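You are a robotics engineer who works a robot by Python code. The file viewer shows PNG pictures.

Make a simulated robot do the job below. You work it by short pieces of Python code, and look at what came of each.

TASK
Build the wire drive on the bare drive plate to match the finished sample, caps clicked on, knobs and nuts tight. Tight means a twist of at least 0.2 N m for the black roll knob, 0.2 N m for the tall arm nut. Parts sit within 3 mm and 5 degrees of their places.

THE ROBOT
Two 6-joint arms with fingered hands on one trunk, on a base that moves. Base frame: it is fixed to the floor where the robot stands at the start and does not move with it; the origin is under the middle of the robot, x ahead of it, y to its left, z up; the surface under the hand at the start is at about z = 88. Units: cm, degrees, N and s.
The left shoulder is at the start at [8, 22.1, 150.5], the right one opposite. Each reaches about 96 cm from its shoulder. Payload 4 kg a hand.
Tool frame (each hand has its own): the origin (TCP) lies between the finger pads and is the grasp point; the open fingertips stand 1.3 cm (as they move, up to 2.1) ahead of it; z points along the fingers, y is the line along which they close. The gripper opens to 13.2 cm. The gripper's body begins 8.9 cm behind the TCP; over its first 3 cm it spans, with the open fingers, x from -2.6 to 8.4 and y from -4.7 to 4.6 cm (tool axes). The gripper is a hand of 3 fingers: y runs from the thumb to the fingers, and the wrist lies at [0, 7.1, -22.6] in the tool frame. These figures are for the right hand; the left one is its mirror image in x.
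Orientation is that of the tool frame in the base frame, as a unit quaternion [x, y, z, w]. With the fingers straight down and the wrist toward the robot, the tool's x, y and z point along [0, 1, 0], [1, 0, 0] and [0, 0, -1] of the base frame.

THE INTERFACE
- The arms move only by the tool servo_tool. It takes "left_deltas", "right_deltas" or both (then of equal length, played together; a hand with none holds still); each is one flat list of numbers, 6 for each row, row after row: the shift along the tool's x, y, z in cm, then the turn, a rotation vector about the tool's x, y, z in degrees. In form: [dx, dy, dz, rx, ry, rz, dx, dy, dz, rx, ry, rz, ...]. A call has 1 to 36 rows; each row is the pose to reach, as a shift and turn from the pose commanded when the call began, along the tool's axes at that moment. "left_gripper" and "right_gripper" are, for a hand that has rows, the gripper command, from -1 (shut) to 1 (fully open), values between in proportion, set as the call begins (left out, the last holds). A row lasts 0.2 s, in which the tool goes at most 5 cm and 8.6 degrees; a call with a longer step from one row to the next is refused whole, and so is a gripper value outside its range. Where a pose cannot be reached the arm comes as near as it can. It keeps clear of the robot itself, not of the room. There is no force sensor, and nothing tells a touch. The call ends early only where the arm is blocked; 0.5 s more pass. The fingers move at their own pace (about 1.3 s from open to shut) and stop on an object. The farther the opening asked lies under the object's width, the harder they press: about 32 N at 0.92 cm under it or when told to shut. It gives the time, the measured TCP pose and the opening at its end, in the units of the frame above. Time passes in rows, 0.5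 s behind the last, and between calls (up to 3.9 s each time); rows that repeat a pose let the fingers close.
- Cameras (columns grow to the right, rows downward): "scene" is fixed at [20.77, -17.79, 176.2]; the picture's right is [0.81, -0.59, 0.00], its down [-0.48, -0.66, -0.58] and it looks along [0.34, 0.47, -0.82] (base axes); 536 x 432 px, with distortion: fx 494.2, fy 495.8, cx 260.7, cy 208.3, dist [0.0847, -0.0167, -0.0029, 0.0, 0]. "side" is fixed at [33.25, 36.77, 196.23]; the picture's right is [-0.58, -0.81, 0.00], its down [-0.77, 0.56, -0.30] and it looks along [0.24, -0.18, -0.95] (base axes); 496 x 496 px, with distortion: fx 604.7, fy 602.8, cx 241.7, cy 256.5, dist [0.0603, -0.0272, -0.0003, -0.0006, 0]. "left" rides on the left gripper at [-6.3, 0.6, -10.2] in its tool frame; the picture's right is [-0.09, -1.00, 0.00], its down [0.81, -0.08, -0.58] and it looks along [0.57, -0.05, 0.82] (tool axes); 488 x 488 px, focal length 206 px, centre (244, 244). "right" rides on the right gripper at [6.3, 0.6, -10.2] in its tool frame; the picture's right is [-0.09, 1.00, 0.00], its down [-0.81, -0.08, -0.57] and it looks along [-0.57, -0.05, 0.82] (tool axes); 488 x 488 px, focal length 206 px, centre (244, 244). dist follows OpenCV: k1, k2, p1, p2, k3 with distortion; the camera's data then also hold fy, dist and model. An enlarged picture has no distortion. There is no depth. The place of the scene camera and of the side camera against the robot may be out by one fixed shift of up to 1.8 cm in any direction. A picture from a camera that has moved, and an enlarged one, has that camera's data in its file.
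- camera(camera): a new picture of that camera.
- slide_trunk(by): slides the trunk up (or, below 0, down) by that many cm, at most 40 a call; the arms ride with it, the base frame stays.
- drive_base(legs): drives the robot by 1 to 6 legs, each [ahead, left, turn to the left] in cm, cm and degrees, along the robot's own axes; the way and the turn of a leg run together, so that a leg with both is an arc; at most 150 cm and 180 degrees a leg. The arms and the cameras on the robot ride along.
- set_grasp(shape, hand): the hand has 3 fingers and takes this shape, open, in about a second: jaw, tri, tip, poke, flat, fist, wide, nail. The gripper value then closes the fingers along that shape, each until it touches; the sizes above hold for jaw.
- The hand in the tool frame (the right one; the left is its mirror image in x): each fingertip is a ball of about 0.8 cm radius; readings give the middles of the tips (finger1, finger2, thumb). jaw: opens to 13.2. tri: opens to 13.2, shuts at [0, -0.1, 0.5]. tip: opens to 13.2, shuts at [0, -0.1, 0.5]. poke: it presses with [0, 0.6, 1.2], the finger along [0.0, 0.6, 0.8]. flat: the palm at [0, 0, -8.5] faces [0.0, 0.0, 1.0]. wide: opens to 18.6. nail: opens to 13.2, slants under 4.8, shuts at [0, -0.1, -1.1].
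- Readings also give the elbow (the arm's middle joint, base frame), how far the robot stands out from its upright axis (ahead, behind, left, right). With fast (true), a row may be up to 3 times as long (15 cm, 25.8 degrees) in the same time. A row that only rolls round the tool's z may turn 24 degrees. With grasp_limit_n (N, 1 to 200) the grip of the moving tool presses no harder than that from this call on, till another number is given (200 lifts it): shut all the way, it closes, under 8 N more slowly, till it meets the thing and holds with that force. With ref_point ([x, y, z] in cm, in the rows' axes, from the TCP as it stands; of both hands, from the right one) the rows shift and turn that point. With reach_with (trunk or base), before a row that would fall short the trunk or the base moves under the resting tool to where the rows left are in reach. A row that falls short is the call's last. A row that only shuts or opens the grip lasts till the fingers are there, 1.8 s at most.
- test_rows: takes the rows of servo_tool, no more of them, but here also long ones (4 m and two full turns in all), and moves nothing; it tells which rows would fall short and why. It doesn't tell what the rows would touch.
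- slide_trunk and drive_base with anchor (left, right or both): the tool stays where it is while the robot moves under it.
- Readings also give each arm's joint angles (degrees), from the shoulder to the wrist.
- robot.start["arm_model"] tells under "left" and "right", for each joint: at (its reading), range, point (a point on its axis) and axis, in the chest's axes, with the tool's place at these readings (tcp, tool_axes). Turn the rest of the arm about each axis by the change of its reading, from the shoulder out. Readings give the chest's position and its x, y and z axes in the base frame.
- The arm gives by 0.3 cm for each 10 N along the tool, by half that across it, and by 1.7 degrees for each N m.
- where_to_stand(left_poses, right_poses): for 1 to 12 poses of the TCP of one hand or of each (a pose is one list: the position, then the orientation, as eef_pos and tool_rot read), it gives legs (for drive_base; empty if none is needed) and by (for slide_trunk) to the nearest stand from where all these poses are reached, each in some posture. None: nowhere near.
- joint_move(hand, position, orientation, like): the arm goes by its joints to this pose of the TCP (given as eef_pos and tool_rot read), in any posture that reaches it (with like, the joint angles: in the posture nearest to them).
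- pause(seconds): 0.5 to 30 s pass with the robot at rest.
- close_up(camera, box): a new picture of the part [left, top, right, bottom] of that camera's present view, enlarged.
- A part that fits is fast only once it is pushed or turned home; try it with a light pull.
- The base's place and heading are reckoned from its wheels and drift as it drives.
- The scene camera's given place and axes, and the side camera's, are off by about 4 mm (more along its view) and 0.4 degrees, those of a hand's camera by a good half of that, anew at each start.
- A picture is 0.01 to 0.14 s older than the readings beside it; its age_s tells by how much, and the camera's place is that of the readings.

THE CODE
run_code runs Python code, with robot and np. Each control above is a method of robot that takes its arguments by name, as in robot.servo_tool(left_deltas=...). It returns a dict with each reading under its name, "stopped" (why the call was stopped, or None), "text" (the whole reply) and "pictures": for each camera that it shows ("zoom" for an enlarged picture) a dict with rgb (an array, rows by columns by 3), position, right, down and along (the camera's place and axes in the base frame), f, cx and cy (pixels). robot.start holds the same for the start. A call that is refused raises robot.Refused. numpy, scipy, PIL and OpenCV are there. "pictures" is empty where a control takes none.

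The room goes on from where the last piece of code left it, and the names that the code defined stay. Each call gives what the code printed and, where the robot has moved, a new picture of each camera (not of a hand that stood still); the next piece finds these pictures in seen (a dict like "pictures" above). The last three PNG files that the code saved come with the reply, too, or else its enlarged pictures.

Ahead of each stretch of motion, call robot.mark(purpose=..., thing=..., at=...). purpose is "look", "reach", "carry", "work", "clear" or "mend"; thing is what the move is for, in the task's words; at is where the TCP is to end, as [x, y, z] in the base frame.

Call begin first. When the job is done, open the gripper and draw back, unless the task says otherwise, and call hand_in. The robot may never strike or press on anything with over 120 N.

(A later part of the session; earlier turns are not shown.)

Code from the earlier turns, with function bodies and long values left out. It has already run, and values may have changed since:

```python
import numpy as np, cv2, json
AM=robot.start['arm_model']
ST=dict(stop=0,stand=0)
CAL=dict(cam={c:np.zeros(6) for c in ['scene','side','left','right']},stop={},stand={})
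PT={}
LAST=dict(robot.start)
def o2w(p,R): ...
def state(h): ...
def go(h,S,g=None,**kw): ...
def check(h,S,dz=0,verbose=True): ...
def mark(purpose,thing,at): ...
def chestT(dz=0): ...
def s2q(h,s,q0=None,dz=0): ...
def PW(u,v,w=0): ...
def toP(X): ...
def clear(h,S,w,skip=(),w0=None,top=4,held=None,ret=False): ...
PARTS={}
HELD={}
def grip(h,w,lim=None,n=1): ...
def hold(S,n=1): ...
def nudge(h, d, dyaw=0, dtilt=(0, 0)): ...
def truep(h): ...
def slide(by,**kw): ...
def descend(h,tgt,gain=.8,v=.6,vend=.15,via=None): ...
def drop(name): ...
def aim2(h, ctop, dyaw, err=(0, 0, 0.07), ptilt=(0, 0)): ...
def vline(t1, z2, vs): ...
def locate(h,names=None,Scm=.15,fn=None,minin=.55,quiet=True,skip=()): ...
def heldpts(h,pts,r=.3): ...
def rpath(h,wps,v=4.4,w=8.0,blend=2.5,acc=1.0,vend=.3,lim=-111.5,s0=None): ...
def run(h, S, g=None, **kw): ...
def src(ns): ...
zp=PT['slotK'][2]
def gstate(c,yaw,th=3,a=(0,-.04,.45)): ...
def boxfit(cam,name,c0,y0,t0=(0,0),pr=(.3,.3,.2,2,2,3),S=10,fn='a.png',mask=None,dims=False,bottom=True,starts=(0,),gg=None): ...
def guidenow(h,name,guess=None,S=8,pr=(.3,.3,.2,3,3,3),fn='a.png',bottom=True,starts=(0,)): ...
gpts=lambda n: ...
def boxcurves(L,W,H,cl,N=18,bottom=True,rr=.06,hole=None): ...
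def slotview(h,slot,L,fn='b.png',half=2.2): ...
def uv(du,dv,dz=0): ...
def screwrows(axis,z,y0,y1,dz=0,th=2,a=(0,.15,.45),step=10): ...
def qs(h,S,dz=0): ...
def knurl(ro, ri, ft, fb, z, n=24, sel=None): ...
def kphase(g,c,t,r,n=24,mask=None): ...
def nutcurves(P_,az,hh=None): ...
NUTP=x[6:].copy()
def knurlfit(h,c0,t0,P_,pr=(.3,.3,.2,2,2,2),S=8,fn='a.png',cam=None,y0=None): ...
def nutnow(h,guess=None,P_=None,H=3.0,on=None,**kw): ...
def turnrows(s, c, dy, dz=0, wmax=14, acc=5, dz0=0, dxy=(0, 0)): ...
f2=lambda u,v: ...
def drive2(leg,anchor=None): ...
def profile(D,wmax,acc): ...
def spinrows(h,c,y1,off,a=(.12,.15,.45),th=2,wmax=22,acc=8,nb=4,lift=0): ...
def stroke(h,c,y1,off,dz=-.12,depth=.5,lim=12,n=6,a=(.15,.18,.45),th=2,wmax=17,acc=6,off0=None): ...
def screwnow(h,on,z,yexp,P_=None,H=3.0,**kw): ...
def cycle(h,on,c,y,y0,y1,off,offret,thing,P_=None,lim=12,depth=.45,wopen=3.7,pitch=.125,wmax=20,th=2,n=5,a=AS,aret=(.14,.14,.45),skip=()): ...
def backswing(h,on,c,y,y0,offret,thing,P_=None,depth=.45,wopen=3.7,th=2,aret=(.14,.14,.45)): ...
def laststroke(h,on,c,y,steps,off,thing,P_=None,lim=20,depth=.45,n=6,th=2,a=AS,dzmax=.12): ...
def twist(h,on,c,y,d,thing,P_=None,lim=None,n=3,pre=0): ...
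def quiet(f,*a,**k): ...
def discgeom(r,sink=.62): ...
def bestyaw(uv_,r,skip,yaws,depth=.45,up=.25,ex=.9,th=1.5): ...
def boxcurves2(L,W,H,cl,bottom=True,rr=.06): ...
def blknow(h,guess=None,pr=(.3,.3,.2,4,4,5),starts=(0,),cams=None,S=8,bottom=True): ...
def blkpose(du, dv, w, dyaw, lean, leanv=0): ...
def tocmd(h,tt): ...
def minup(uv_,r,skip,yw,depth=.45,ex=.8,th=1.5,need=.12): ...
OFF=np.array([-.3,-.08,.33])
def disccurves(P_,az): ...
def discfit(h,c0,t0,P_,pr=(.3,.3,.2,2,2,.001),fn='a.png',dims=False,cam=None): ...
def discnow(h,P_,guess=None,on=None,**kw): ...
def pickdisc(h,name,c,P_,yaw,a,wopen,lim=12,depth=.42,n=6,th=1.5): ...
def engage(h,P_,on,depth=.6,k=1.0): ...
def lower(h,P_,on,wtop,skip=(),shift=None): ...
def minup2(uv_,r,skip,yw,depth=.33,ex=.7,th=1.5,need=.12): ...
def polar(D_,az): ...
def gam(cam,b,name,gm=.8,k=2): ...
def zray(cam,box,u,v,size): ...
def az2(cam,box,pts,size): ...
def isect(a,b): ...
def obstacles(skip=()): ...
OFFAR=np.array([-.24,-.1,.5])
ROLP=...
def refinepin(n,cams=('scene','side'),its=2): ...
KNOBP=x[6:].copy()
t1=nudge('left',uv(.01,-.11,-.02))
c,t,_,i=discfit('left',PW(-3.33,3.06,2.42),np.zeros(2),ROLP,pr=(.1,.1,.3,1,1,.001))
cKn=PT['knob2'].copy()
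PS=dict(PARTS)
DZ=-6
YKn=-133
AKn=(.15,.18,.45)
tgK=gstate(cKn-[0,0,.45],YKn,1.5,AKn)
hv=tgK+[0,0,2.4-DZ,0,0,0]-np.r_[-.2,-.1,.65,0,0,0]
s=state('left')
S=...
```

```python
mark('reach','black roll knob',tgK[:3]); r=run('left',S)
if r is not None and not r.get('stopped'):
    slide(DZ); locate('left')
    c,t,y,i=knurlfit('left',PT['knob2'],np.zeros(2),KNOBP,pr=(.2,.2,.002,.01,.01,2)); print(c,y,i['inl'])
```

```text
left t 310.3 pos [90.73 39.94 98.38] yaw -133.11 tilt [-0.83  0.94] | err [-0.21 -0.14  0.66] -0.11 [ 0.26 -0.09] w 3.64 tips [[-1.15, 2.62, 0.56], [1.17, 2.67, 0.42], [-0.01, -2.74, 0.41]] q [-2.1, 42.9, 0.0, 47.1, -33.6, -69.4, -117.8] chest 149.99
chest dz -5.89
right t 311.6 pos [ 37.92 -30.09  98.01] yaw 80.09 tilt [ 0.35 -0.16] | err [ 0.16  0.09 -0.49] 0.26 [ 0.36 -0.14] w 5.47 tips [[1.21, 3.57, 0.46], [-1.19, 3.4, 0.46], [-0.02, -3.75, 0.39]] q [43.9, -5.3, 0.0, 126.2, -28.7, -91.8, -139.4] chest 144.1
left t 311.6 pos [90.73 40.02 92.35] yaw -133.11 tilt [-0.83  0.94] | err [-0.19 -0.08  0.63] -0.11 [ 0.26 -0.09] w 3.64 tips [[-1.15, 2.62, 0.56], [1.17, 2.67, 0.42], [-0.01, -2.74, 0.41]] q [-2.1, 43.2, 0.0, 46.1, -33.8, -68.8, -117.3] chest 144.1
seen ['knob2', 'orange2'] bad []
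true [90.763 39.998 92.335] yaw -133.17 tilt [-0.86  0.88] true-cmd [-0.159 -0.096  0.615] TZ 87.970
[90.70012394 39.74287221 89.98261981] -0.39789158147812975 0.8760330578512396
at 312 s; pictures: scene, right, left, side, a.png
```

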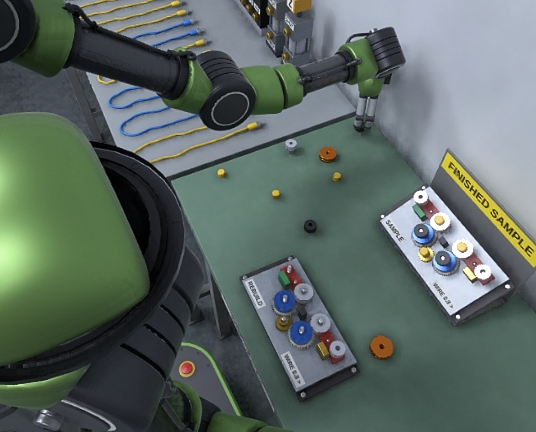

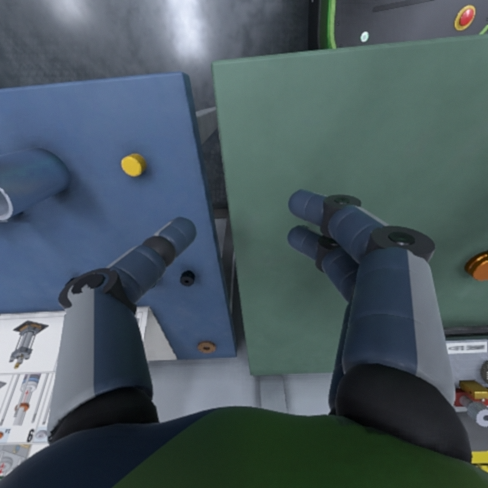

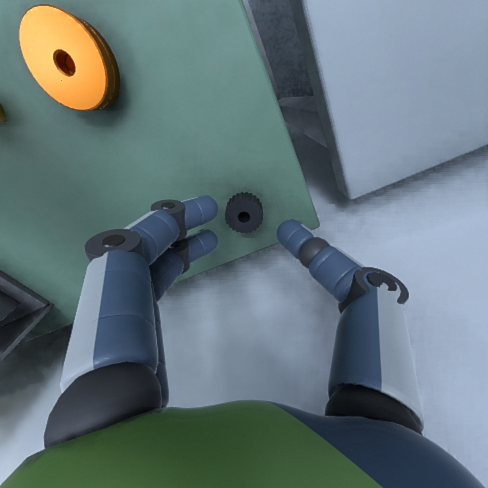

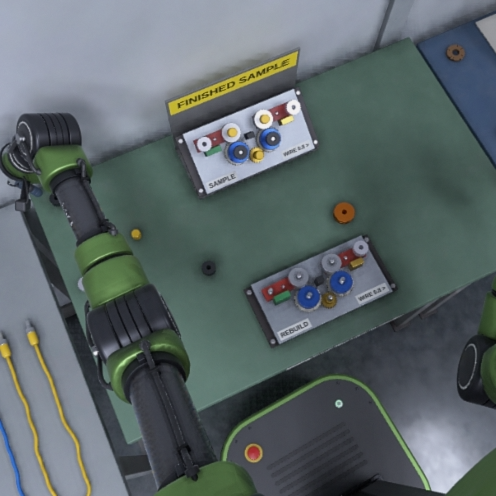

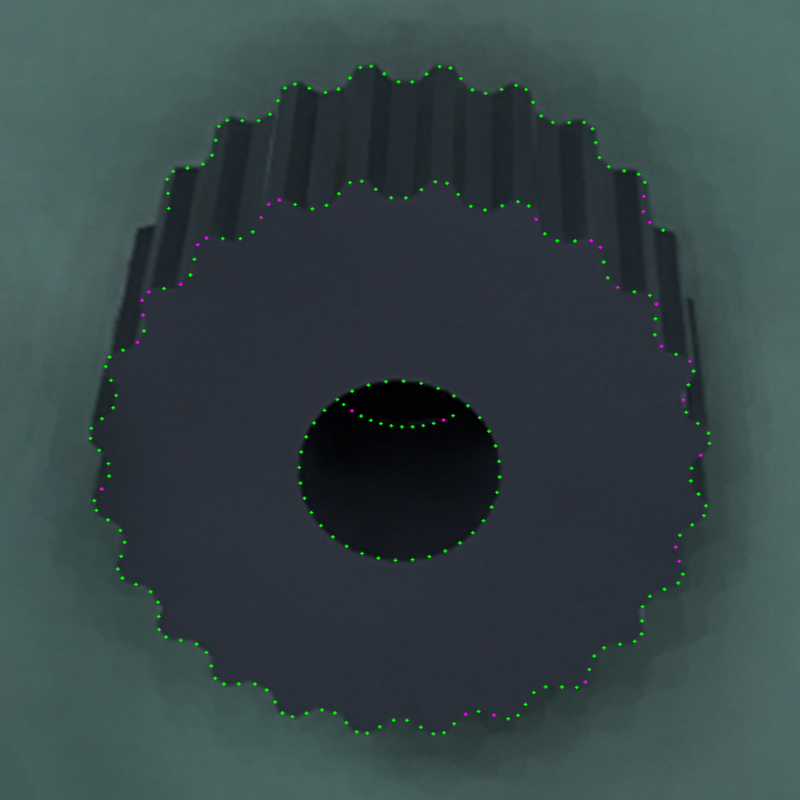

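```python
cKn=c.copy(); phK=y
tg=gstate(cKn-[0,0,.47],YKn,1.5,AKn); S=descend('left',tg,gain=1,v=.75,via=state('left')[2]-.7); off=np.r_[truep('left')[0]-state('left')[:3],0,0,0]; clear('left',S+off,3.8); check('left',S)
r=go('left',S,3.85); assert not r.get('stopped'); grip('left',0,12,n=6); drop('knob2'); locate('left')
c,t,y,i=nutnow('left',(cKn,np.zeros(2),phK),P_=KNOBP,H=2.0,pr=(.3,.3,.02,2,2,2))
```

```text
clear [(0.58, 'knob2', (3, 14)), (0.65, 'table', (5, 44)), (1.91, 'wall', (0, 34)), (5.75, 'orange2', (5, 24))]
rows 6 ikerr 0.01 margin 11.7 qmin [  -2.   45.    0.   34.  -36.  -66. -116.] qmax [  -2.   47.    0.   40.  -34.  -62. -112.] qend [  -2.   47.    0.   34.  -36.  -62. -112.]
left t 313.3 pos [90.66 39.94 89.92] yaw -133.11 tilt [-0.84  0.94] | err [-0.22 -0.14  0.57] -0.11 [ 0.26 -0.09] w 3.86 tips [[-1.22, 2.7, 0.54], [1.17, 2.78, 0.44], [0.08, -2.9, 0.37]] q [-2.2, 44.1, 0.0, 40.3, -34.9, -64.9, -114.3] chest 144.1
left t 315.2 pos [90.68 39.92 89.94] yaw -133.11 tilt [-0.84  0.94] | err [-0.2  -0.16  0.59] -0.11 [ 0.26 -0.09] w 1.82 tips [[-1.17, 1.43, 0.49], [1.2, 1.71, 0.64], [-0.02, -1.81, 0.44]] q [-2.2, 44.1, 0.0, 40.3, -35.0, -64.8, -114.3] chest 144.1
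seen ['orange2'] bad []
true [90.659 39.977 89.975] yaw -133.09 tilt [-0.82  0.87] true-cmd [-0.223 -0.102  0.633] TZ 87.970
top [90.74  39.711 90.068] w 0.507 tilt [2.3  0.26] yaw 0.14 (exp -0.40) inl 0.83 in tool [ 0.241  0.141 -0.09 ] 
tips r,z over bottom [(1.92, -0.56), (1.88, -0.63), (1.94, -0.63)]
at 315 s; pictures: scene, left, side, a.png
```

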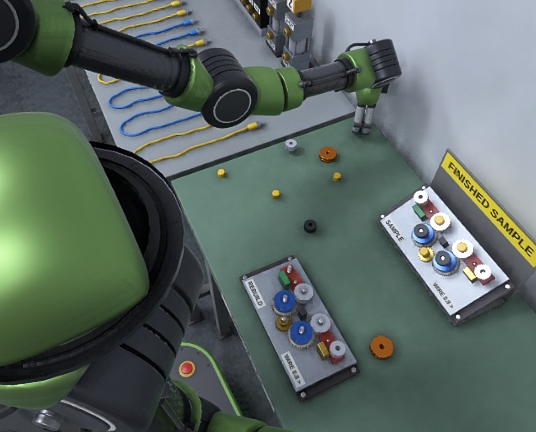

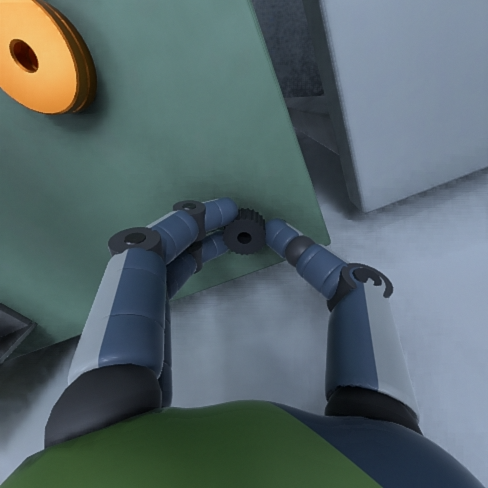

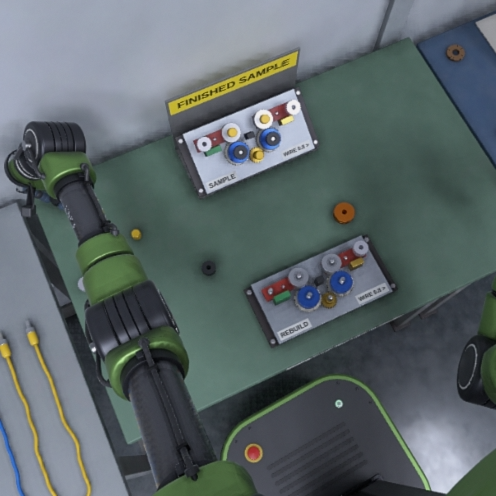

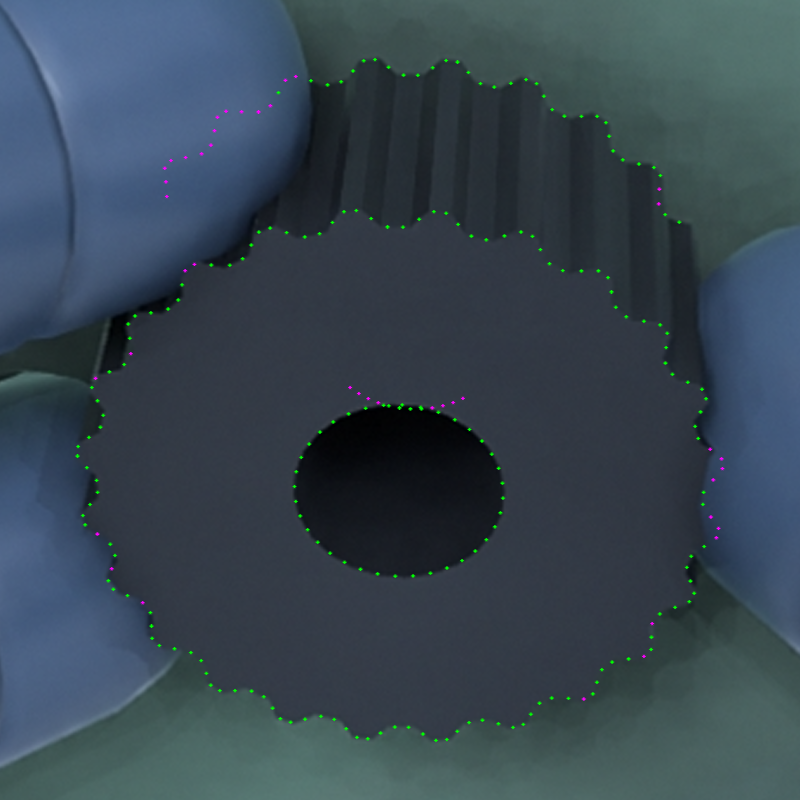

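```python
s=state('left'); P1=np.r_[72,21,94.6,-122,s[4:]]
S=rpath('left',[np.r_[s[:2]+[-.8,-.2],s[2]+3.0,s[3:]],P1],acc=.8,v=3.8,blend=2,lim=-113); print(S.round(1)); check('left',S); print(s2q('left',P1,None,14.3))
kpts=[[.9*np.cos(a),.9*np.sin(a),-.9] for a in range(6)]+[[.3*np.cos(a),.3*np.sin(a),-1.6] for a in range(6)]
r=clear('left',S+np.r_[OFFAR,0,0,0],1.8,held=heldpts('left',kpts,.4),top=6,ret=True); print(r[:6]); assert min(a[0] for a in r if a[1]!='table')>.8
mark('carry','black roll knob',np.r_[PT['shaftR'][:2],zp+5]); r=run('left',S); assert not r.get('stopped')
print(LAST['trunk travel left (down, up)']); slide(14.3,anchor='left'); print(LAST['trunk travel left (down, up)'])
```

```text
[[  90.7   40.    89.9 -133.    -1.1    1. ]
 [  90.4   39.9   91.2 -133.    -1.1    1. ]
 [  89.2   39.    92.4 -132.5   -1.1    1. ]
 [  87.2   36.9   92.7 -131.3   -1.1    1. ]
 [  84.9   34.5   93.  -129.8   -1.1    1. ]
 [  82.7   32.2   93.3 -128.5   -1.1    1. ]
 [  80.7   30.1   93.5 -127.3   -1.1    1. ]
 [  79.    28.3   93.7 -126.2   -1.1    1. ]
 [  77.4   26.6   93.9 -125.3   -1.1    1. ]
 [  76.    25.2   94.1 -124.5   -1.1    1. ]
 [  74.9   24.    94.2 -123.7   -1.1    1. ]
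 [  73.9   23.    94.4 -123.2   -1.1    1. ]
 [  73.1   22.2   94.5 -122.7   -1.1    1. ]
 [  72.5   21.6   94.5 -122.3   -1.1    1. ]
 [  72.2   21.2   94.6 -122.1   -1.1    1. ]
 [  72.    21.    94.6 -122.    -1.1    1. ]]
rows 16 ikerr 0.01 margin 11.8 qmin [ -26.   25.    0.   37.  -40. -103. -117.] qmax [ -2.  46.   0.  80. -34. -63. -99.] qend [ -26.   25.    0.   80.  -40. -103.  -99.]
(array([-26.44761104,  26.81187107,   0.        ,  53.73589509, -38.61514458, -83.72521428, -83.15333177]), np.float64(1.6608691991333386e-05))
[(0.5, 'table', (0, 64)), (2.28, 'wall', (0, 34)), (3.91, 'cap1', (6, 29)), (3.94, 'sampleplate', (12, 14)), (4.25, 'orange2', (4, 29)), (5.84, 'sampleparts', (11, 6))]
left t 318.8 pos [71.58 20.92 95.01] yaw -122.09 tilt [-0.81  0.82] | err [-0.42 -0.08  0.41] -0.09 [ 0.29 -0.2 ] w 1.8 tips [[-1.17, 1.43, 0.49], [1.2, 1.71, 0.64], [-0.02, -1.81, 0.44]] q [-27.3, 24.6, 0.0, 82.1, -40.3, -104.3, -99.0] chest 144.31
[-69.2, 14.8]
chest dz 13.76
right t 321.6 pos [ 37.98 -30.21 112.27] yaw 80.09 tilt [ 0.35 -0.16] | err [ 0.2  -0.01 -0.53] 0.26 [ 0.36 -0.14] w 5.47 tips [[1.21, 3.57, 0.46], [-1.19, 3.4, 0.46], [-0.02, -3.75, 0.39]] q [43.9, -5.1, 0.0, 126.4, -28.7, -92.2, -139.6] chest 158.07
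left t 321.6 pos [71.71 20.82 95.01] yaw -122.09 tilt [-0.92  0.85] | err [-0.29 -0.18  0.41] -0.09 [ 0.18 -0.17] w 1.8 tips [[-1.17, 1.43, 0.49], [1.2, 1.71, 0.64], [-0.02, -1.81, 0.44]] q [-27.3, 25.5, 0.0, 57.0, -38.9, -85.6, -83.6] chest 158.07
[-83.5, 0.5]
at 322 s; pictures: scene, right, left, side
```

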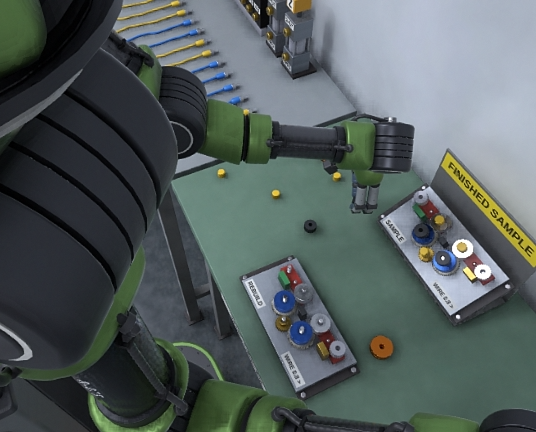

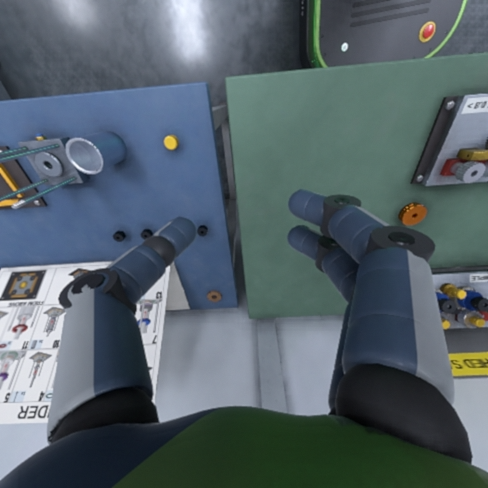

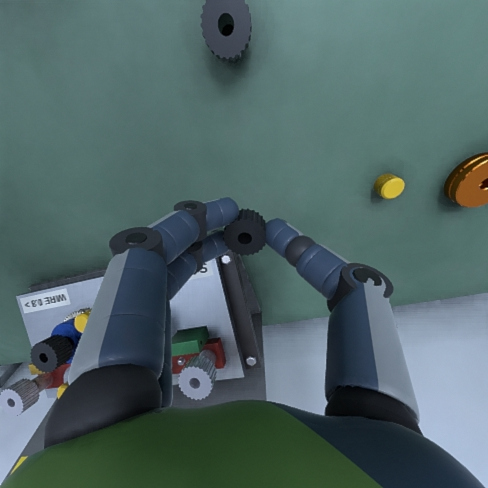

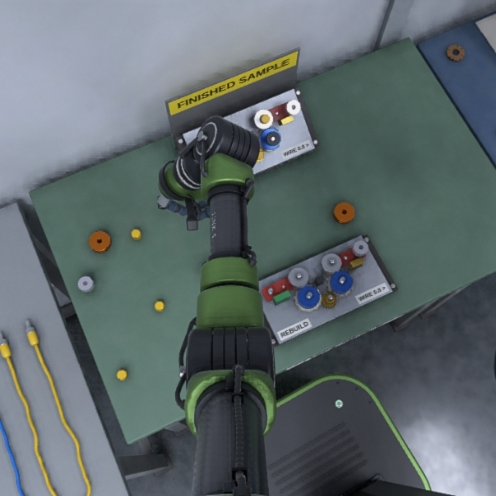

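```python
drive2([-10.7,.7,0]); locate('left')
def shoulder():
    C,c_=chestT(); return o2w(C@np.array(AM['left']['point'][1])+c_,C)[0]
shL=shoulder(); print(shL,[round(np.linalg.norm(shL[:2]-PT[n][:2]),1) for n in('shaftR','shaftL','studL')],CAL['stand'][ST['stand']].round(4))
c,t,y,i=nutnow('left',P_=KNOBP,H=2.0)
for w_ in(6.4,5.5,4.9,4.4):
    S_=screwrows(PT['shaftR'],zp+w_-.45-.3,110,-240,th=2,step=5); Q=qs('left',S_); ok=(Q[:,5]>-113)&(np.abs(Q[:,6])<168)&(Q[:,7]<.1); print(w_,'bad yaws',S_[~ok,3],'q4min',Q[:,3].min().round(),'j6min',Q[:,5].min().round(1))
```

```text
[13.85 24.4  -7.  ] [ 3.02 26.37 -6.8 ]
right t 323.7 pos [ 27.63 -28.09 112.14] yaw 80.09 tilt [ 0.36 -0.04] | err [ 0.48  0.05 -0.66] 0.06 [ 0.37 -0.02] w 5.47 tips [[1.21, 3.57, 0.46], [-1.19, 3.4, 0.46], [-0.02, -3.75, 0.39]] q [43.8, -5.0, 0.0, 126.2, -28.8, -92.3, -139.6] chest 158.21
left t 323.7 pos [61.3  22.92 94.95] yaw -121.98 tilt [-0.89  0.96] | err [ 0.11 -0.26  0.36] -0.18 [ 0.21 -0.06] w 1.73 tips [[-1.17, 1.43, 0.49], [1.18, 1.74, 0.49], [-0.02, -1.81, 0.44]] q [-27.2, 25.7, 0.0, 56.7, -38.9, -85.5, -83.6] chest 158.21
seen ['studL', 'pinL', 'knob1', 'orange2', 'cap2'] bad []
true [61.228 22.88  94.942] yaw -122.12 tilt [-0.84  0.89] true-cmd [ 0.119 -0.206  0.325] TZ 87.971
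[ 13.54295672  46.91197799 158.27011927] [np.float64(51.6), np.float64(47.6), np.float64(48.0)] [-0.2208 -0.1932 -0.0057  0.0002 -0.0005 -0.0032]
top [61.369 22.648 95.024] w 5.463 tilt [ 1.53 -1.1 ] yaw 11.66 (exp 11.09) inl 0.78 in tool [ 0.243  0.123 -0.081] 
tips r,z over bottom [(1.95, -0.49), (1.89, -0.49), (1.92, -0.62)]
6.4 bad yaws [ -35.  -40.  -45.  -50.  -55.  -60.  -65. -225. -230. -235.] q4min 39.0 j6min -113.8
5.5 bad yaws [-225. -230. -235.] q4min 35.0 j6min -111.2
4.9 bad yaws [-225. -230. -235.] q4min 32.0 j6min -109.2
4.4 bad yaws [-225. -230. -235.] q4min 29.0 j6min -107.4
at 324 s; pictures: scene, right, left, side, a.png
```

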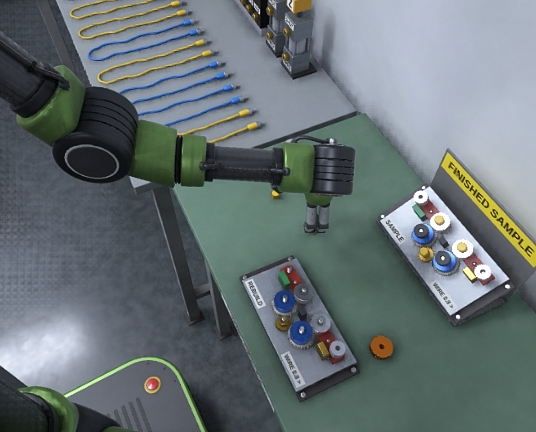

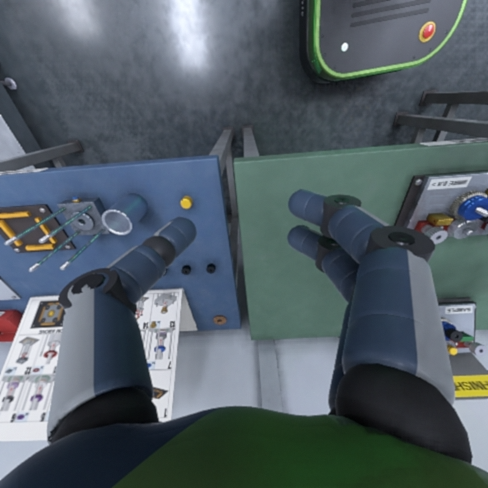

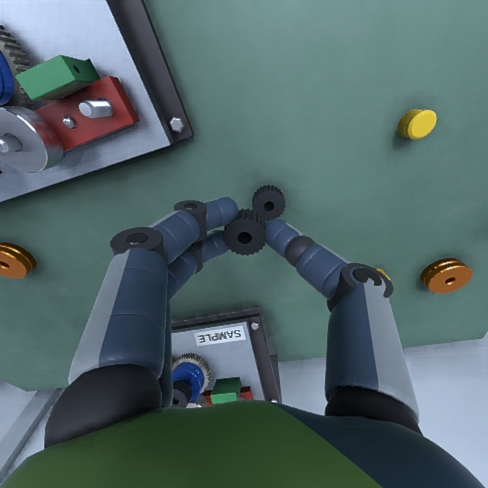

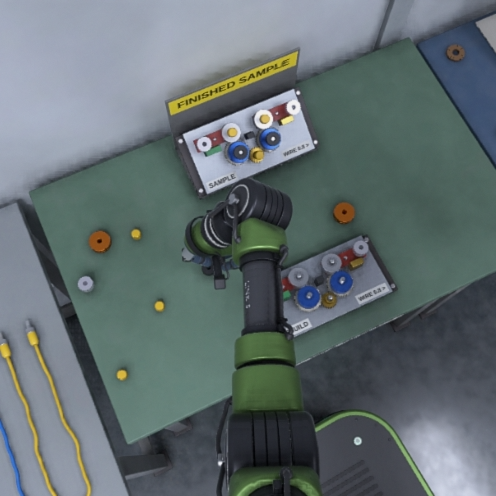

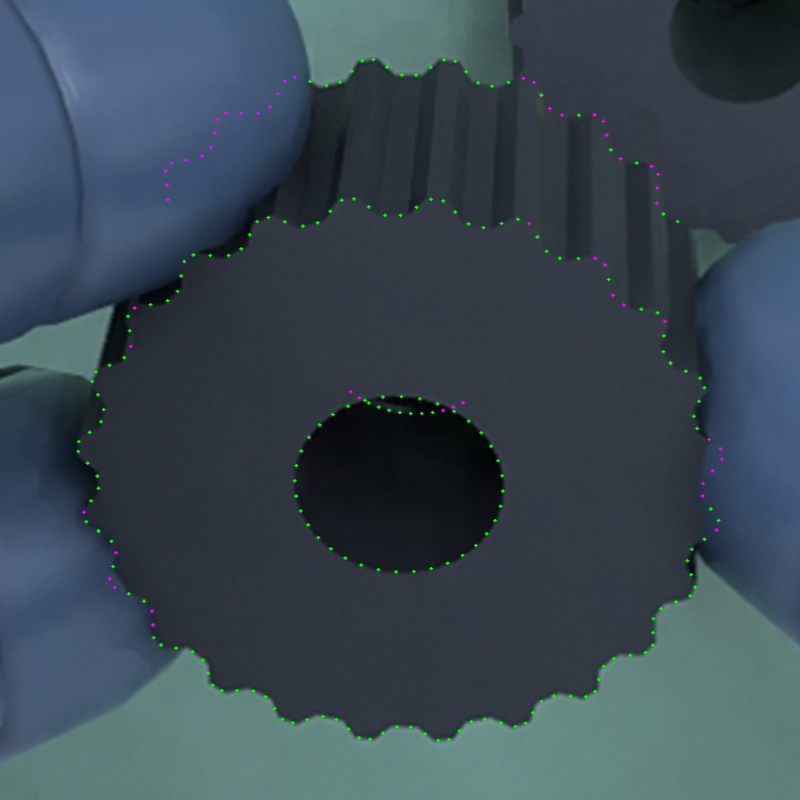

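```python
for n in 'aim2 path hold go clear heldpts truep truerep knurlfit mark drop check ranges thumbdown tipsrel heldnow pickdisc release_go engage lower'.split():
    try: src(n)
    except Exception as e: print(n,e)
print(state('left'), truep('left')[0], KNOBP, NUTP, len(kpts))
print({k:np.round(v,2) for k,v in PT.items()})
print(PARTS)
```

```text
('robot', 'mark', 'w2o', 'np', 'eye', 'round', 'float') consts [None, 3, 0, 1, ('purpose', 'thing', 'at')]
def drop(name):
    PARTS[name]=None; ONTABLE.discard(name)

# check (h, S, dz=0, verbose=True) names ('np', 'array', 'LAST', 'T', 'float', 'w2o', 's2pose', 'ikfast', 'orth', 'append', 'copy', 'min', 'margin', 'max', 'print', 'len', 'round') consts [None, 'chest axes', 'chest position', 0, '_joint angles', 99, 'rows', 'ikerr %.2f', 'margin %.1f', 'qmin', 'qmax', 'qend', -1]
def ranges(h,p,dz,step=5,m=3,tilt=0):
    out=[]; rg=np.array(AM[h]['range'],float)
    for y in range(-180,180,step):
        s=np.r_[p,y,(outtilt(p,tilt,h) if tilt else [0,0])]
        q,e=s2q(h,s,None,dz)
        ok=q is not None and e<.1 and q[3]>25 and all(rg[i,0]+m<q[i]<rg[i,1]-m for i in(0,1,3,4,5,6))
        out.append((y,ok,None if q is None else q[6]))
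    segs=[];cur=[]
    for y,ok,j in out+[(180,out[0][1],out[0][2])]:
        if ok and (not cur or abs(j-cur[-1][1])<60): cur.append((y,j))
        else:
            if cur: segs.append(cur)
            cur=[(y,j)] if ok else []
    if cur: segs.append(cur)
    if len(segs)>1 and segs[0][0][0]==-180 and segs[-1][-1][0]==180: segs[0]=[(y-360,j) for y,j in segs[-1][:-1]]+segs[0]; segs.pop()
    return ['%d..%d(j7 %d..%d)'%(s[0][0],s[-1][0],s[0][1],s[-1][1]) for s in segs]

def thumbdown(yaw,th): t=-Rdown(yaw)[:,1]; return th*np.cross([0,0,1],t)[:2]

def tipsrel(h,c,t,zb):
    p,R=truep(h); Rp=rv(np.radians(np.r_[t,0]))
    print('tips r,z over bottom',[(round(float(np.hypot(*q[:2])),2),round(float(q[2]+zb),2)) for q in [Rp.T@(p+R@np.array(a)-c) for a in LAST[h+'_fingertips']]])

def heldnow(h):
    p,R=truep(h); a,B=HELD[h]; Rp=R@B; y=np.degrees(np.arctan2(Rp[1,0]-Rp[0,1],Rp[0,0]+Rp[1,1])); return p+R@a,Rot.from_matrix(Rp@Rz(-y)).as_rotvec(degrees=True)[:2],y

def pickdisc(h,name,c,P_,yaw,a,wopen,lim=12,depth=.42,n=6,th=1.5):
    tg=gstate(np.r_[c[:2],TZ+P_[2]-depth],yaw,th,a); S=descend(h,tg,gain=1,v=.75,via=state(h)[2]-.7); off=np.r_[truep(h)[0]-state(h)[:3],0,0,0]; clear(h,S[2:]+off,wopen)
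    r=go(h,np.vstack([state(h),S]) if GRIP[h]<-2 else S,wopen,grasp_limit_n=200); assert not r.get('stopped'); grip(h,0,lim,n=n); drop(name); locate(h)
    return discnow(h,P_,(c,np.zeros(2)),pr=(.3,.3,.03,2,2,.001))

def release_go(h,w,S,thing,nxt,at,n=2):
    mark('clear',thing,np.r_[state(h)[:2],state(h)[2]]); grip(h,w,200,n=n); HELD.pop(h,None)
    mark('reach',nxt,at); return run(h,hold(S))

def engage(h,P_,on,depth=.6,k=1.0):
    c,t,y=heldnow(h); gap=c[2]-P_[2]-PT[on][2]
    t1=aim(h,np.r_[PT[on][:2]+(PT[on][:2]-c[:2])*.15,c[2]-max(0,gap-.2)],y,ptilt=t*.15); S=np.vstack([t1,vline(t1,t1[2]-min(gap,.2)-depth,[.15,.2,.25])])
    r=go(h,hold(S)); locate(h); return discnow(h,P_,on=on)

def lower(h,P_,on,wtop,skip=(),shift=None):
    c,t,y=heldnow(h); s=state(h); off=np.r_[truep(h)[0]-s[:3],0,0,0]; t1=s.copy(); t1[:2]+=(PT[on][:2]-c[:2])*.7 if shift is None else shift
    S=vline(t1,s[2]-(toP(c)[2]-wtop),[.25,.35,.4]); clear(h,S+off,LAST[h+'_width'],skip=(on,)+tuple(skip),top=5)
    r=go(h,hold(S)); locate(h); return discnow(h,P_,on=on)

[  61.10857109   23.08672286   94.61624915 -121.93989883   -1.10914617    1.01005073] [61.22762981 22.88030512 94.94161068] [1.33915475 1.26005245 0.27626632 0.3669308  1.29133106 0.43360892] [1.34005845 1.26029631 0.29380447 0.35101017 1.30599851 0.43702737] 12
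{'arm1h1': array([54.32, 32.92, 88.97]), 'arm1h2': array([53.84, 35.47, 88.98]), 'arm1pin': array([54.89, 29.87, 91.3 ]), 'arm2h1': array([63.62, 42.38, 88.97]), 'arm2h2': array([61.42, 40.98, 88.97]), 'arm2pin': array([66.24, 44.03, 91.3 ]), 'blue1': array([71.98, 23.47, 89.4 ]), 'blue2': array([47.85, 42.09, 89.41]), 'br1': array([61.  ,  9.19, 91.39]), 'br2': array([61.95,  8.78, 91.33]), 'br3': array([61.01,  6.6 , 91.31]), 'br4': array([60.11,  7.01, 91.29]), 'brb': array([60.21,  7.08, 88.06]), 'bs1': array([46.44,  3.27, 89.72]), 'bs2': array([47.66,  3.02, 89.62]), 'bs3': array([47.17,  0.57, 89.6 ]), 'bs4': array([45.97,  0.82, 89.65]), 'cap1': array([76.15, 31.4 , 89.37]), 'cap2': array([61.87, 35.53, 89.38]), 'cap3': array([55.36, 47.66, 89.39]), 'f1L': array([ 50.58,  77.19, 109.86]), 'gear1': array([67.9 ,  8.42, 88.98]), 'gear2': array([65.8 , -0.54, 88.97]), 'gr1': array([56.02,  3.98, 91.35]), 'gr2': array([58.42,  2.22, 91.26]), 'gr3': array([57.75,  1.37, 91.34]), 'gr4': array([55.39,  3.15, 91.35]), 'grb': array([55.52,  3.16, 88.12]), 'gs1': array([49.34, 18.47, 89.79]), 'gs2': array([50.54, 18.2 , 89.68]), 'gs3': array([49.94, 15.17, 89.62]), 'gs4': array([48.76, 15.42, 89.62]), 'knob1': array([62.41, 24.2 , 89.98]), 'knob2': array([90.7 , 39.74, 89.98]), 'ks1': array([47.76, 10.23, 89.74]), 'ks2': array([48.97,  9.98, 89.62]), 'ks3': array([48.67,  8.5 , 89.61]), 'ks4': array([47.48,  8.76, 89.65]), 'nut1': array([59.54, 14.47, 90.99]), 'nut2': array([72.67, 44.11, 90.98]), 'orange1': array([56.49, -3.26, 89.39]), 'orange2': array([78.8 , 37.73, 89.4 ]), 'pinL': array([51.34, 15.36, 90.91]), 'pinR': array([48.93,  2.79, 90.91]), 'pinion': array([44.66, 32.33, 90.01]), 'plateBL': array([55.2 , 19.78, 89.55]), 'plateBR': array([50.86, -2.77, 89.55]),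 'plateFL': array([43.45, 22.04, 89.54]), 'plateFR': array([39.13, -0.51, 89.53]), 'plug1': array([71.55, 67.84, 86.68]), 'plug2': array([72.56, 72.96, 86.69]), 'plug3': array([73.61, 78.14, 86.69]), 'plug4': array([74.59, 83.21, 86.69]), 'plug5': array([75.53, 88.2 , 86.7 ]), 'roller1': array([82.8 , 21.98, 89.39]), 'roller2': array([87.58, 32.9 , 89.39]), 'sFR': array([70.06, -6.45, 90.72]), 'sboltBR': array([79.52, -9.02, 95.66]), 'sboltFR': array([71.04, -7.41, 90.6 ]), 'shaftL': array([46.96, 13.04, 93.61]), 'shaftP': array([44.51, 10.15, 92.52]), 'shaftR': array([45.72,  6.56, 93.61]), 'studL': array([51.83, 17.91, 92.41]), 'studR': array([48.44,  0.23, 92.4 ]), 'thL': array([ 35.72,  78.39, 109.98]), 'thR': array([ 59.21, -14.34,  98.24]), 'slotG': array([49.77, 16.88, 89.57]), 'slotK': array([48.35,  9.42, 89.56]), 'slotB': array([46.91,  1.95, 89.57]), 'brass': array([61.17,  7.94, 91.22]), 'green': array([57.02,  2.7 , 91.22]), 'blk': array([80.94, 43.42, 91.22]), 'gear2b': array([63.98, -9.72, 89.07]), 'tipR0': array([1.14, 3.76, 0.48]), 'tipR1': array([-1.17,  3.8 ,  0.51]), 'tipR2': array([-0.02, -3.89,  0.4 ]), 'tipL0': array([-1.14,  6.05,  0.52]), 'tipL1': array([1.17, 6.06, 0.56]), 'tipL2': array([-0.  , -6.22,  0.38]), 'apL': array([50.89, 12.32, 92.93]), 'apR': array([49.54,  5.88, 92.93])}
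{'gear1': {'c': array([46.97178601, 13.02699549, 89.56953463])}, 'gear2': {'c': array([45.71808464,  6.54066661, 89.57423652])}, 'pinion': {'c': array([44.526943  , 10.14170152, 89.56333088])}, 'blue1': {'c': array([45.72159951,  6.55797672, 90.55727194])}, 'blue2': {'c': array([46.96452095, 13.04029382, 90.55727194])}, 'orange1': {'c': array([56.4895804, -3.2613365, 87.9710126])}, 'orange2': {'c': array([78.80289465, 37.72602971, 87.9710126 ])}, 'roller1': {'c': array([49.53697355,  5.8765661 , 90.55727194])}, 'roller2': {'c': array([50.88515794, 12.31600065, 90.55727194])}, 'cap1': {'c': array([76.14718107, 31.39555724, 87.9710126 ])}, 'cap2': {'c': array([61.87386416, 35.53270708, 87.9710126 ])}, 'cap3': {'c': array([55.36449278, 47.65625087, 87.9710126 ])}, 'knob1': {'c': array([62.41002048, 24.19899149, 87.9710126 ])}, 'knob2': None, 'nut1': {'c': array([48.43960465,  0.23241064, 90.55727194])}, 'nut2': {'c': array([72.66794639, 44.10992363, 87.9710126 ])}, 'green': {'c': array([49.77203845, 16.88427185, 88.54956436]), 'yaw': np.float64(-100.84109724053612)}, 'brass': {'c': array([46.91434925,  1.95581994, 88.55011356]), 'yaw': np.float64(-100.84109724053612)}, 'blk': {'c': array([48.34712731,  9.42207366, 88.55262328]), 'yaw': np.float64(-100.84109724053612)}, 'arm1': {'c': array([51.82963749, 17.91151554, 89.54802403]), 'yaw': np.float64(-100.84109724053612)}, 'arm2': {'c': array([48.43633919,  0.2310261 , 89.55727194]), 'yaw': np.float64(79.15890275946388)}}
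at 324 s; pictures: none, as the robot has not moved
```

```python
import inspect
h='left'; s0=state(h); err=truep(h)[0]-s0[:3]
for yw in(-70,110):
    t1=aim2(h,PT['shaftR']+[0,0,2.0+.4],yw-s0[3],err=(.1,-.1,.25)); 
    mid=s0.copy(); mid[:2]+=(t1[:2]-s0[:2])*.12; mid[2]=97.6; mid[3]=s0[3]+(yw-s0[3])*.12
    m2=t1.copy(); m2[2]+=1.3; m2[3]=yw-(yw-s0[3])*.06
    S=rpath(h,[mid,m2,t1],v=3.5,blend=1.2,vend=.2)
    print(yw,t1.round(2),len(S)); check(h,S); clear(h,S+np.r_[err,0,0,0],1.73,held=heldpts(h,kpts,.4))
print(err)
```

```text
lean 12.3
-70 [ 45.35   6.69  95.67 -70.19  -3.03  -0.64] 19
rows 19 ikerr 0.00 margin 1.1 qmin [ -47.   22.    0.   44.  -38. -114.  -83.] qmax [-27.  34.   0.  67. -10. -86. -18.] qend [ -46.   34.    0.   44.  -10. -113.  -18.]
clear [(0.48, 'shaftR', (18, 59)), (2.12, 'blue1', (18, 59)), (2.56, 'shaftP', (18, 44)), (2.57, 'arm2', (18, 14))]
lean 20.2
110 [ 45.89   6.63  95.67 109.81   3.03   0.64] 41
rows 41 ikerr 0.01 margin 3.6 qmin [ -42.   13.    0.   53.  -38. -111.  -82.] qmax [-27.  31.   0.  78.  39. -55. 154.] qend [-42.  13.   0.  77.  15. -55. 154.]
clear [(0.48, 'shaftR', (40, 59)), (2.12, 'blue1', (40, 59)), (2.67, 'roller1', (40, 61)), (2.75, 'arm1', (21, 63))]
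[ 0.11905872 -0.20641774  0.32536153]
at 324 s; pictures: none, as the robot has not moved
```

```python
for yw in(-70,110):
    t1=aim2(h,PT['shaftR']+[0,0,2.0+.45],yw-s0[3],err=(.1,-.1,.25)); 
    mid=s0.copy(); mid[:2]+=(t1[:2]-s0[:2])*.3; mid[2]=96.3; mid[3]=s0[3]+(yw-s0[3])*.3
    m2=t1.copy(); m2[:2]+=(s0[:2]-t1[:2])*.12; m2[2]=96.5; m2[3]=yw-(yw-s0[3])*.1
    S=rpath(h,[mid,m2,t1],v=3.5,w=8.4,blend=1.2,vend=.2)
    print(yw,t1.round(2),len(S)); check(h,S); clear(h,S+np.r_[err,0,0,0],1.73,held=heldpts(h,kpts,.4))
print(S.round(1))
```

```text
lean 9.9
-70 [ 45.35   6.69  95.72 -70.19  -3.03  -0.64] 18
rows 18 ikerr 0.00 margin 1.4 qmin [ -46.   23.    0.   44.  -38. -114.  -82.] qmax [-27.  34.   0.  64. -10. -86. -18.] qend [ -46.   34.    0.   44.  -10. -114.  -18.]
clear [(0.53, 'shaftR', (17, 59)), (1.98, 'arm1', (6, 61)), (2.17, 'blue1', (17, 59)), (2.24, 'shaftL', (8, 44))]
lean 16.8
110 [ 45.89   6.63  95.72 109.81   3.03   0.64] 39
rows 39 ikerr 0.01 margin 3.6 qmin [ -42.   13.    0.   42.  -38. -111.  -82.] qmax [-27.  35.   0.  77.  39. -56. 154.] qend [-42.  13.   0.  77.  15. -56. 154.]
clear [(0.53, 'shaftR', (38, 59)), (1.99, 'arm1', (21, 62)), (2.17, 'blue1', (38, 59)), (2.45, 'shaftL', (26, 14))]
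[[  61.    23.    94.7 -120.3   -1.1    1. ]
 [  60.7   22.7   94.8 -116.3   -1.1    1. ]
 [  60.3   22.2   94.9 -110.    -1.1    1. ]
 [  59.8   21.7   95.1 -101.8   -1.1    1. ]
 [  59.2   21.1   95.3  -93.5   -1.1    1. ]
 [  58.7   20.5   95.5  -85.2   -1.1    1. ]
 [  58.2   19.9   95.7  -76.9   -1.3    0.6]
 [  57.7   19.4   95.9  -69.7   -3.3   -2.5]
 [  57.3   19.    96.   -63.7   -6.5   -7.3]
 [  56.8   18.5   96.2  -56.6   -8.9  -10.9]
 [  56.3   17.9   96.3  -48.5  -10.   -12.3]
 [  55.8   17.3   96.3  -40.3  -10.4  -12.7]
 [  55.3   16.8   96.3  -32.   -10.4  -12.7]
 [  54.7   16.2   96.3  -23.7  -10.2  -12.5]
 [  54.2   15.6   96.4  -15.4   -9.7  -11.7]
 [  53.7   15.1   96.4   -7.4   -8.4  -10. ]
 [  53.2   14.5   96.4    0.1   -6.3   -7.4]
 [  52.8   14.1   96.4    6.9   -3.2   -3.7]
 [  52.3   13.6   96.4   13.9   -0.2   -0.4]
 [  51.8   13.1   96.4   22.     1.     0.7]
 [  51.3   12.5   96.4   30.3    1.3    0.8]
 [  50.8   11.9   96.4   38.5    1.6    0.8]
 [  50.3   11.4   96.4   46.5    1.8    0.7]
 [  49.8   10.9   96.5   53.9    2.1    0.7]
 [  49.4   10.4   96.5   60.9    2.3    0.7]
 [  48.9    9.9   96.5   67.5    2.5    0.7]
 [  48.6    9.5   96.5   73.5    2.6    0.7]
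 [  48.2    9.1   96.5   79.1    2.8    0.7]
 [  47.9    8.8   96.5   84.3    3.     0.6]
 [  47.5    8.4   96.4   88.9    3.     0.6]
 [  47.2    8.1   96.3   93.1    3.     0.6]
 [  46.9    7.7   96.2   96.9    3.     0.6]
 [  46.7    7.5   96.   100.1    3.     0.6]
 [  46.4    7.2   96.   102.9    3.     0.6]
 [  46.3    7.    95.9  105.2    3.     0.6]
 [  46.1    6.9   95.8  107.1    3.     0.6]
 [  46.     6.7   95.8  108.4    3.     0.6]
 [  45.9    6.7   95.7  109.3    3.     0.6]
 [  45.9    6.6   95.7  109.8    3.     0.6]]
at 324 s; pictures: none, as the robot has not moved
```

```python
yw=-72
t1=aim2(h,PT['shaftR']+[0,0,2.0+.45],yw-s0[3],err=(.1,-.1,.25)); 
mid=s0.copy(); mid[:2]+=(t1[:2]-s0[:2])*.3; mid[2]=96.3; mid[3]=s0[3]+(yw-s0[3])*.3
m2=t1.copy(); m2[:2]+=(s0[:2]-t1[:2])*.12; m2[2]=96.4; m2[3]=yw-(yw-s0[3])*.1
S=rpath(h,[mid,m2,t1],v=3.2,w=8.4,blend=1.2,vend=.2)
check(h,S); clear(h,S+np.r_[err,0,0,0],1.73,held=heldpts(h,kpts,.4))
mark('carry','black roll knob',PT['shaftR']+[0,0,.5])
r=run(h,hold(S)); locate(h); c,t,y,info=nutnow(h,P_=KNOBP,H=2.0,on='shaftR')
```

```text
lean 8.9
rows 18 ikerr 0.00 margin 1.6 qmin [ -47.   24.    0.   44.  -38. -113.  -82.] qmax [-27.  34.   0.  62. -12. -86. -20.] qend [ -47.   34.    0.   44.  -12. -113.  -20.]
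clear [(0.53, 'shaftR', (17, 59)), (1.94, 'arm1', (6, 62)), (2.17, 'blue1', (17, 59)), (2.18, 'shaftL', (9, 44))]
left t 327.7 pos [45.32  6.52 95.91] yaw -72.58 tilt [-2.64 -0.89] | err [-0.03 -0.18  0.19] -0.39 [ 0.41 -0.36] w 1.73 tips [[-1.17, 1.43, 0.49], [1.18, 1.74, 0.49], [-0.02, -1.81, 0.44]] q [-47.3, 34.0, 0.0, 45.0, -12.0, -114.1, -19.7] chest 158.11
seen ['shaftP', 'pinL', 'knob1', 'cap1', 'cap3'] bad []
true [45.418  6.461 95.976] yaw -72.55 tilt [-2.72 -0.92] true-cmd [-0.028 -0.223  0.26 ] TZ 87.971
top [45.702  6.428 96.049] w 6.489 tilt [ 0.05 -0.41] yaw 61.14 (exp 61.25) inl 0.82 in tool [ 0.261  0.12  -0.067] bottom-shaftR [-0.006 -0.127  0.444]
tips r,z over bottom [(1.96, -0.48), (1.88, -0.48), (1.92, -0.6)]
at 328 s; pictures: scene, left, side, a.png
```

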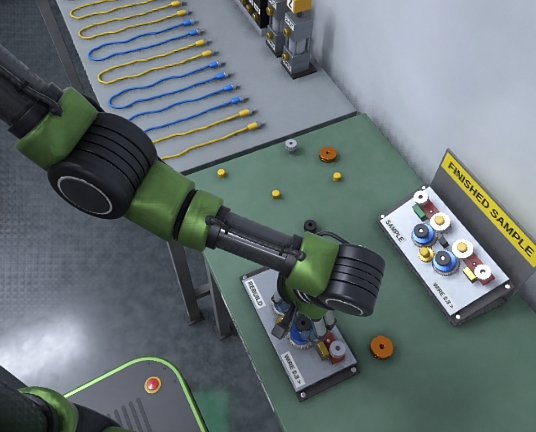

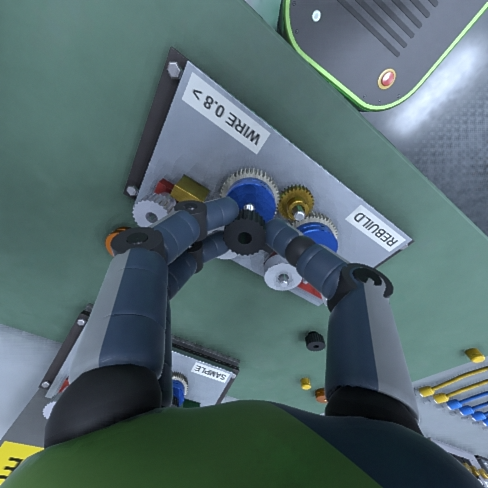

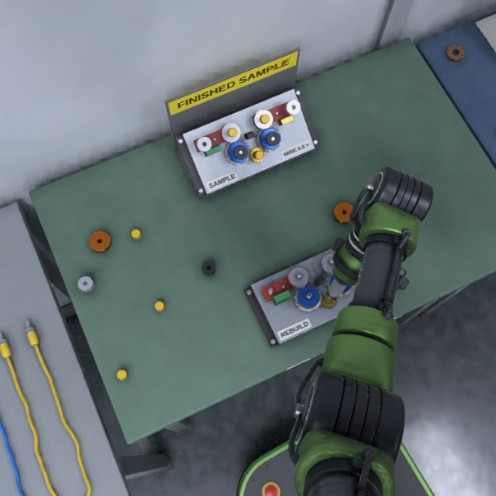

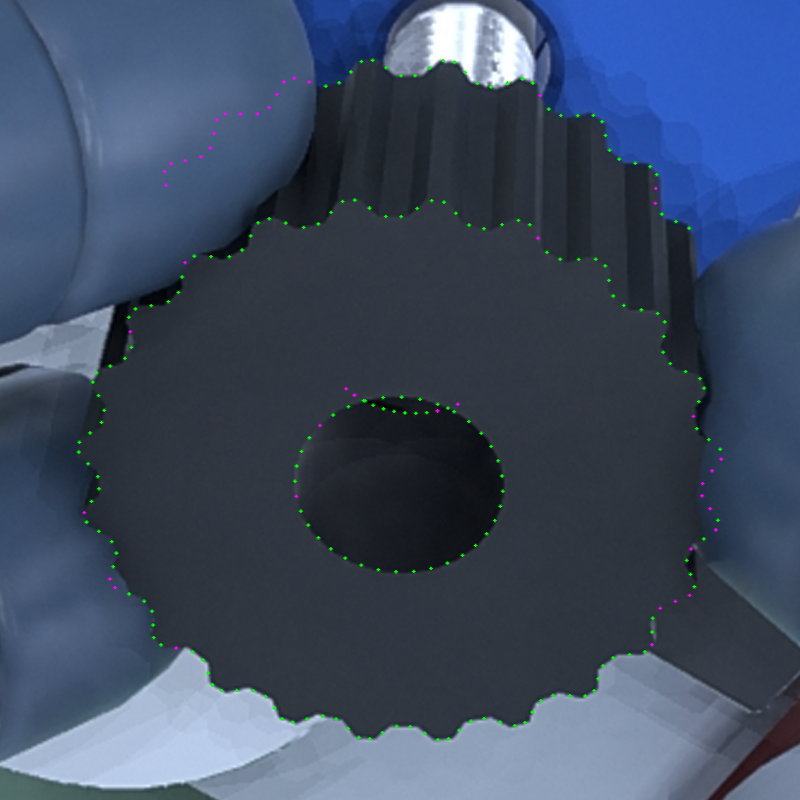

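```python
t1=nudge(h,[.005,.145,-.2],dtilt=(0,.3))
S=np.vstack([t1,vline(t1,t1[2]-.85,[.15,.2,.25])])
clear(h,S+np.r_[truep(h)[0]-state(h)[:3],0,0,0],1.73,skip=('shaftR',))
r=go(h,hold(S)); locate(h); c,t,y,info=nutnow(h,P_=KNOBP,H=2.0,on='shaftR')
```

```text
clear [(1.6, 'shaftP', (5, 44)), (1.61, 'blue1', (5, 44)), (1.84, 'roller1', (5, 14)), (1.85, 'arm2', (5, 14))]
left t 329.6 pos [45.34  6.49 94.94] yaw -72.52 tilt [-3.06 -0.48] | err [-0.11 -0.34  0.27] -0.39 [ 0.   -0.26] w 1.75 tips [[-1.17, 1.43, 0.49], [1.18, 1.74, 0.49], [-0.02, -1.81, 0.44]] q [-47.0, 34.7, 0.0, 41.9, -11.5, -111.7, -19.5] chest 158.1
seen ['pinL', 'knob1', 'cap1'] bad []
true [45.377  6.526 94.94 ] yaw -72.54 tilt [-3.01 -0.5 ] true-cmd [-0.098 -0.294  0.273] TZ 87.970
top [45.661  6.492 95.014] w 5.454 tilt [-0.13  0.03] yaw 61.19 (exp 61.14) inl 0.81 in tool [ 0.26   0.121 -0.07 ] bottom-shaftR [-0.063 -0.069 -0.591]
tips r,z over bottom [(1.96, -0.48), (1.88, -0.48), (1.92, -0.61)]
at 330 s; pictures: scene, left, side, a.png
```

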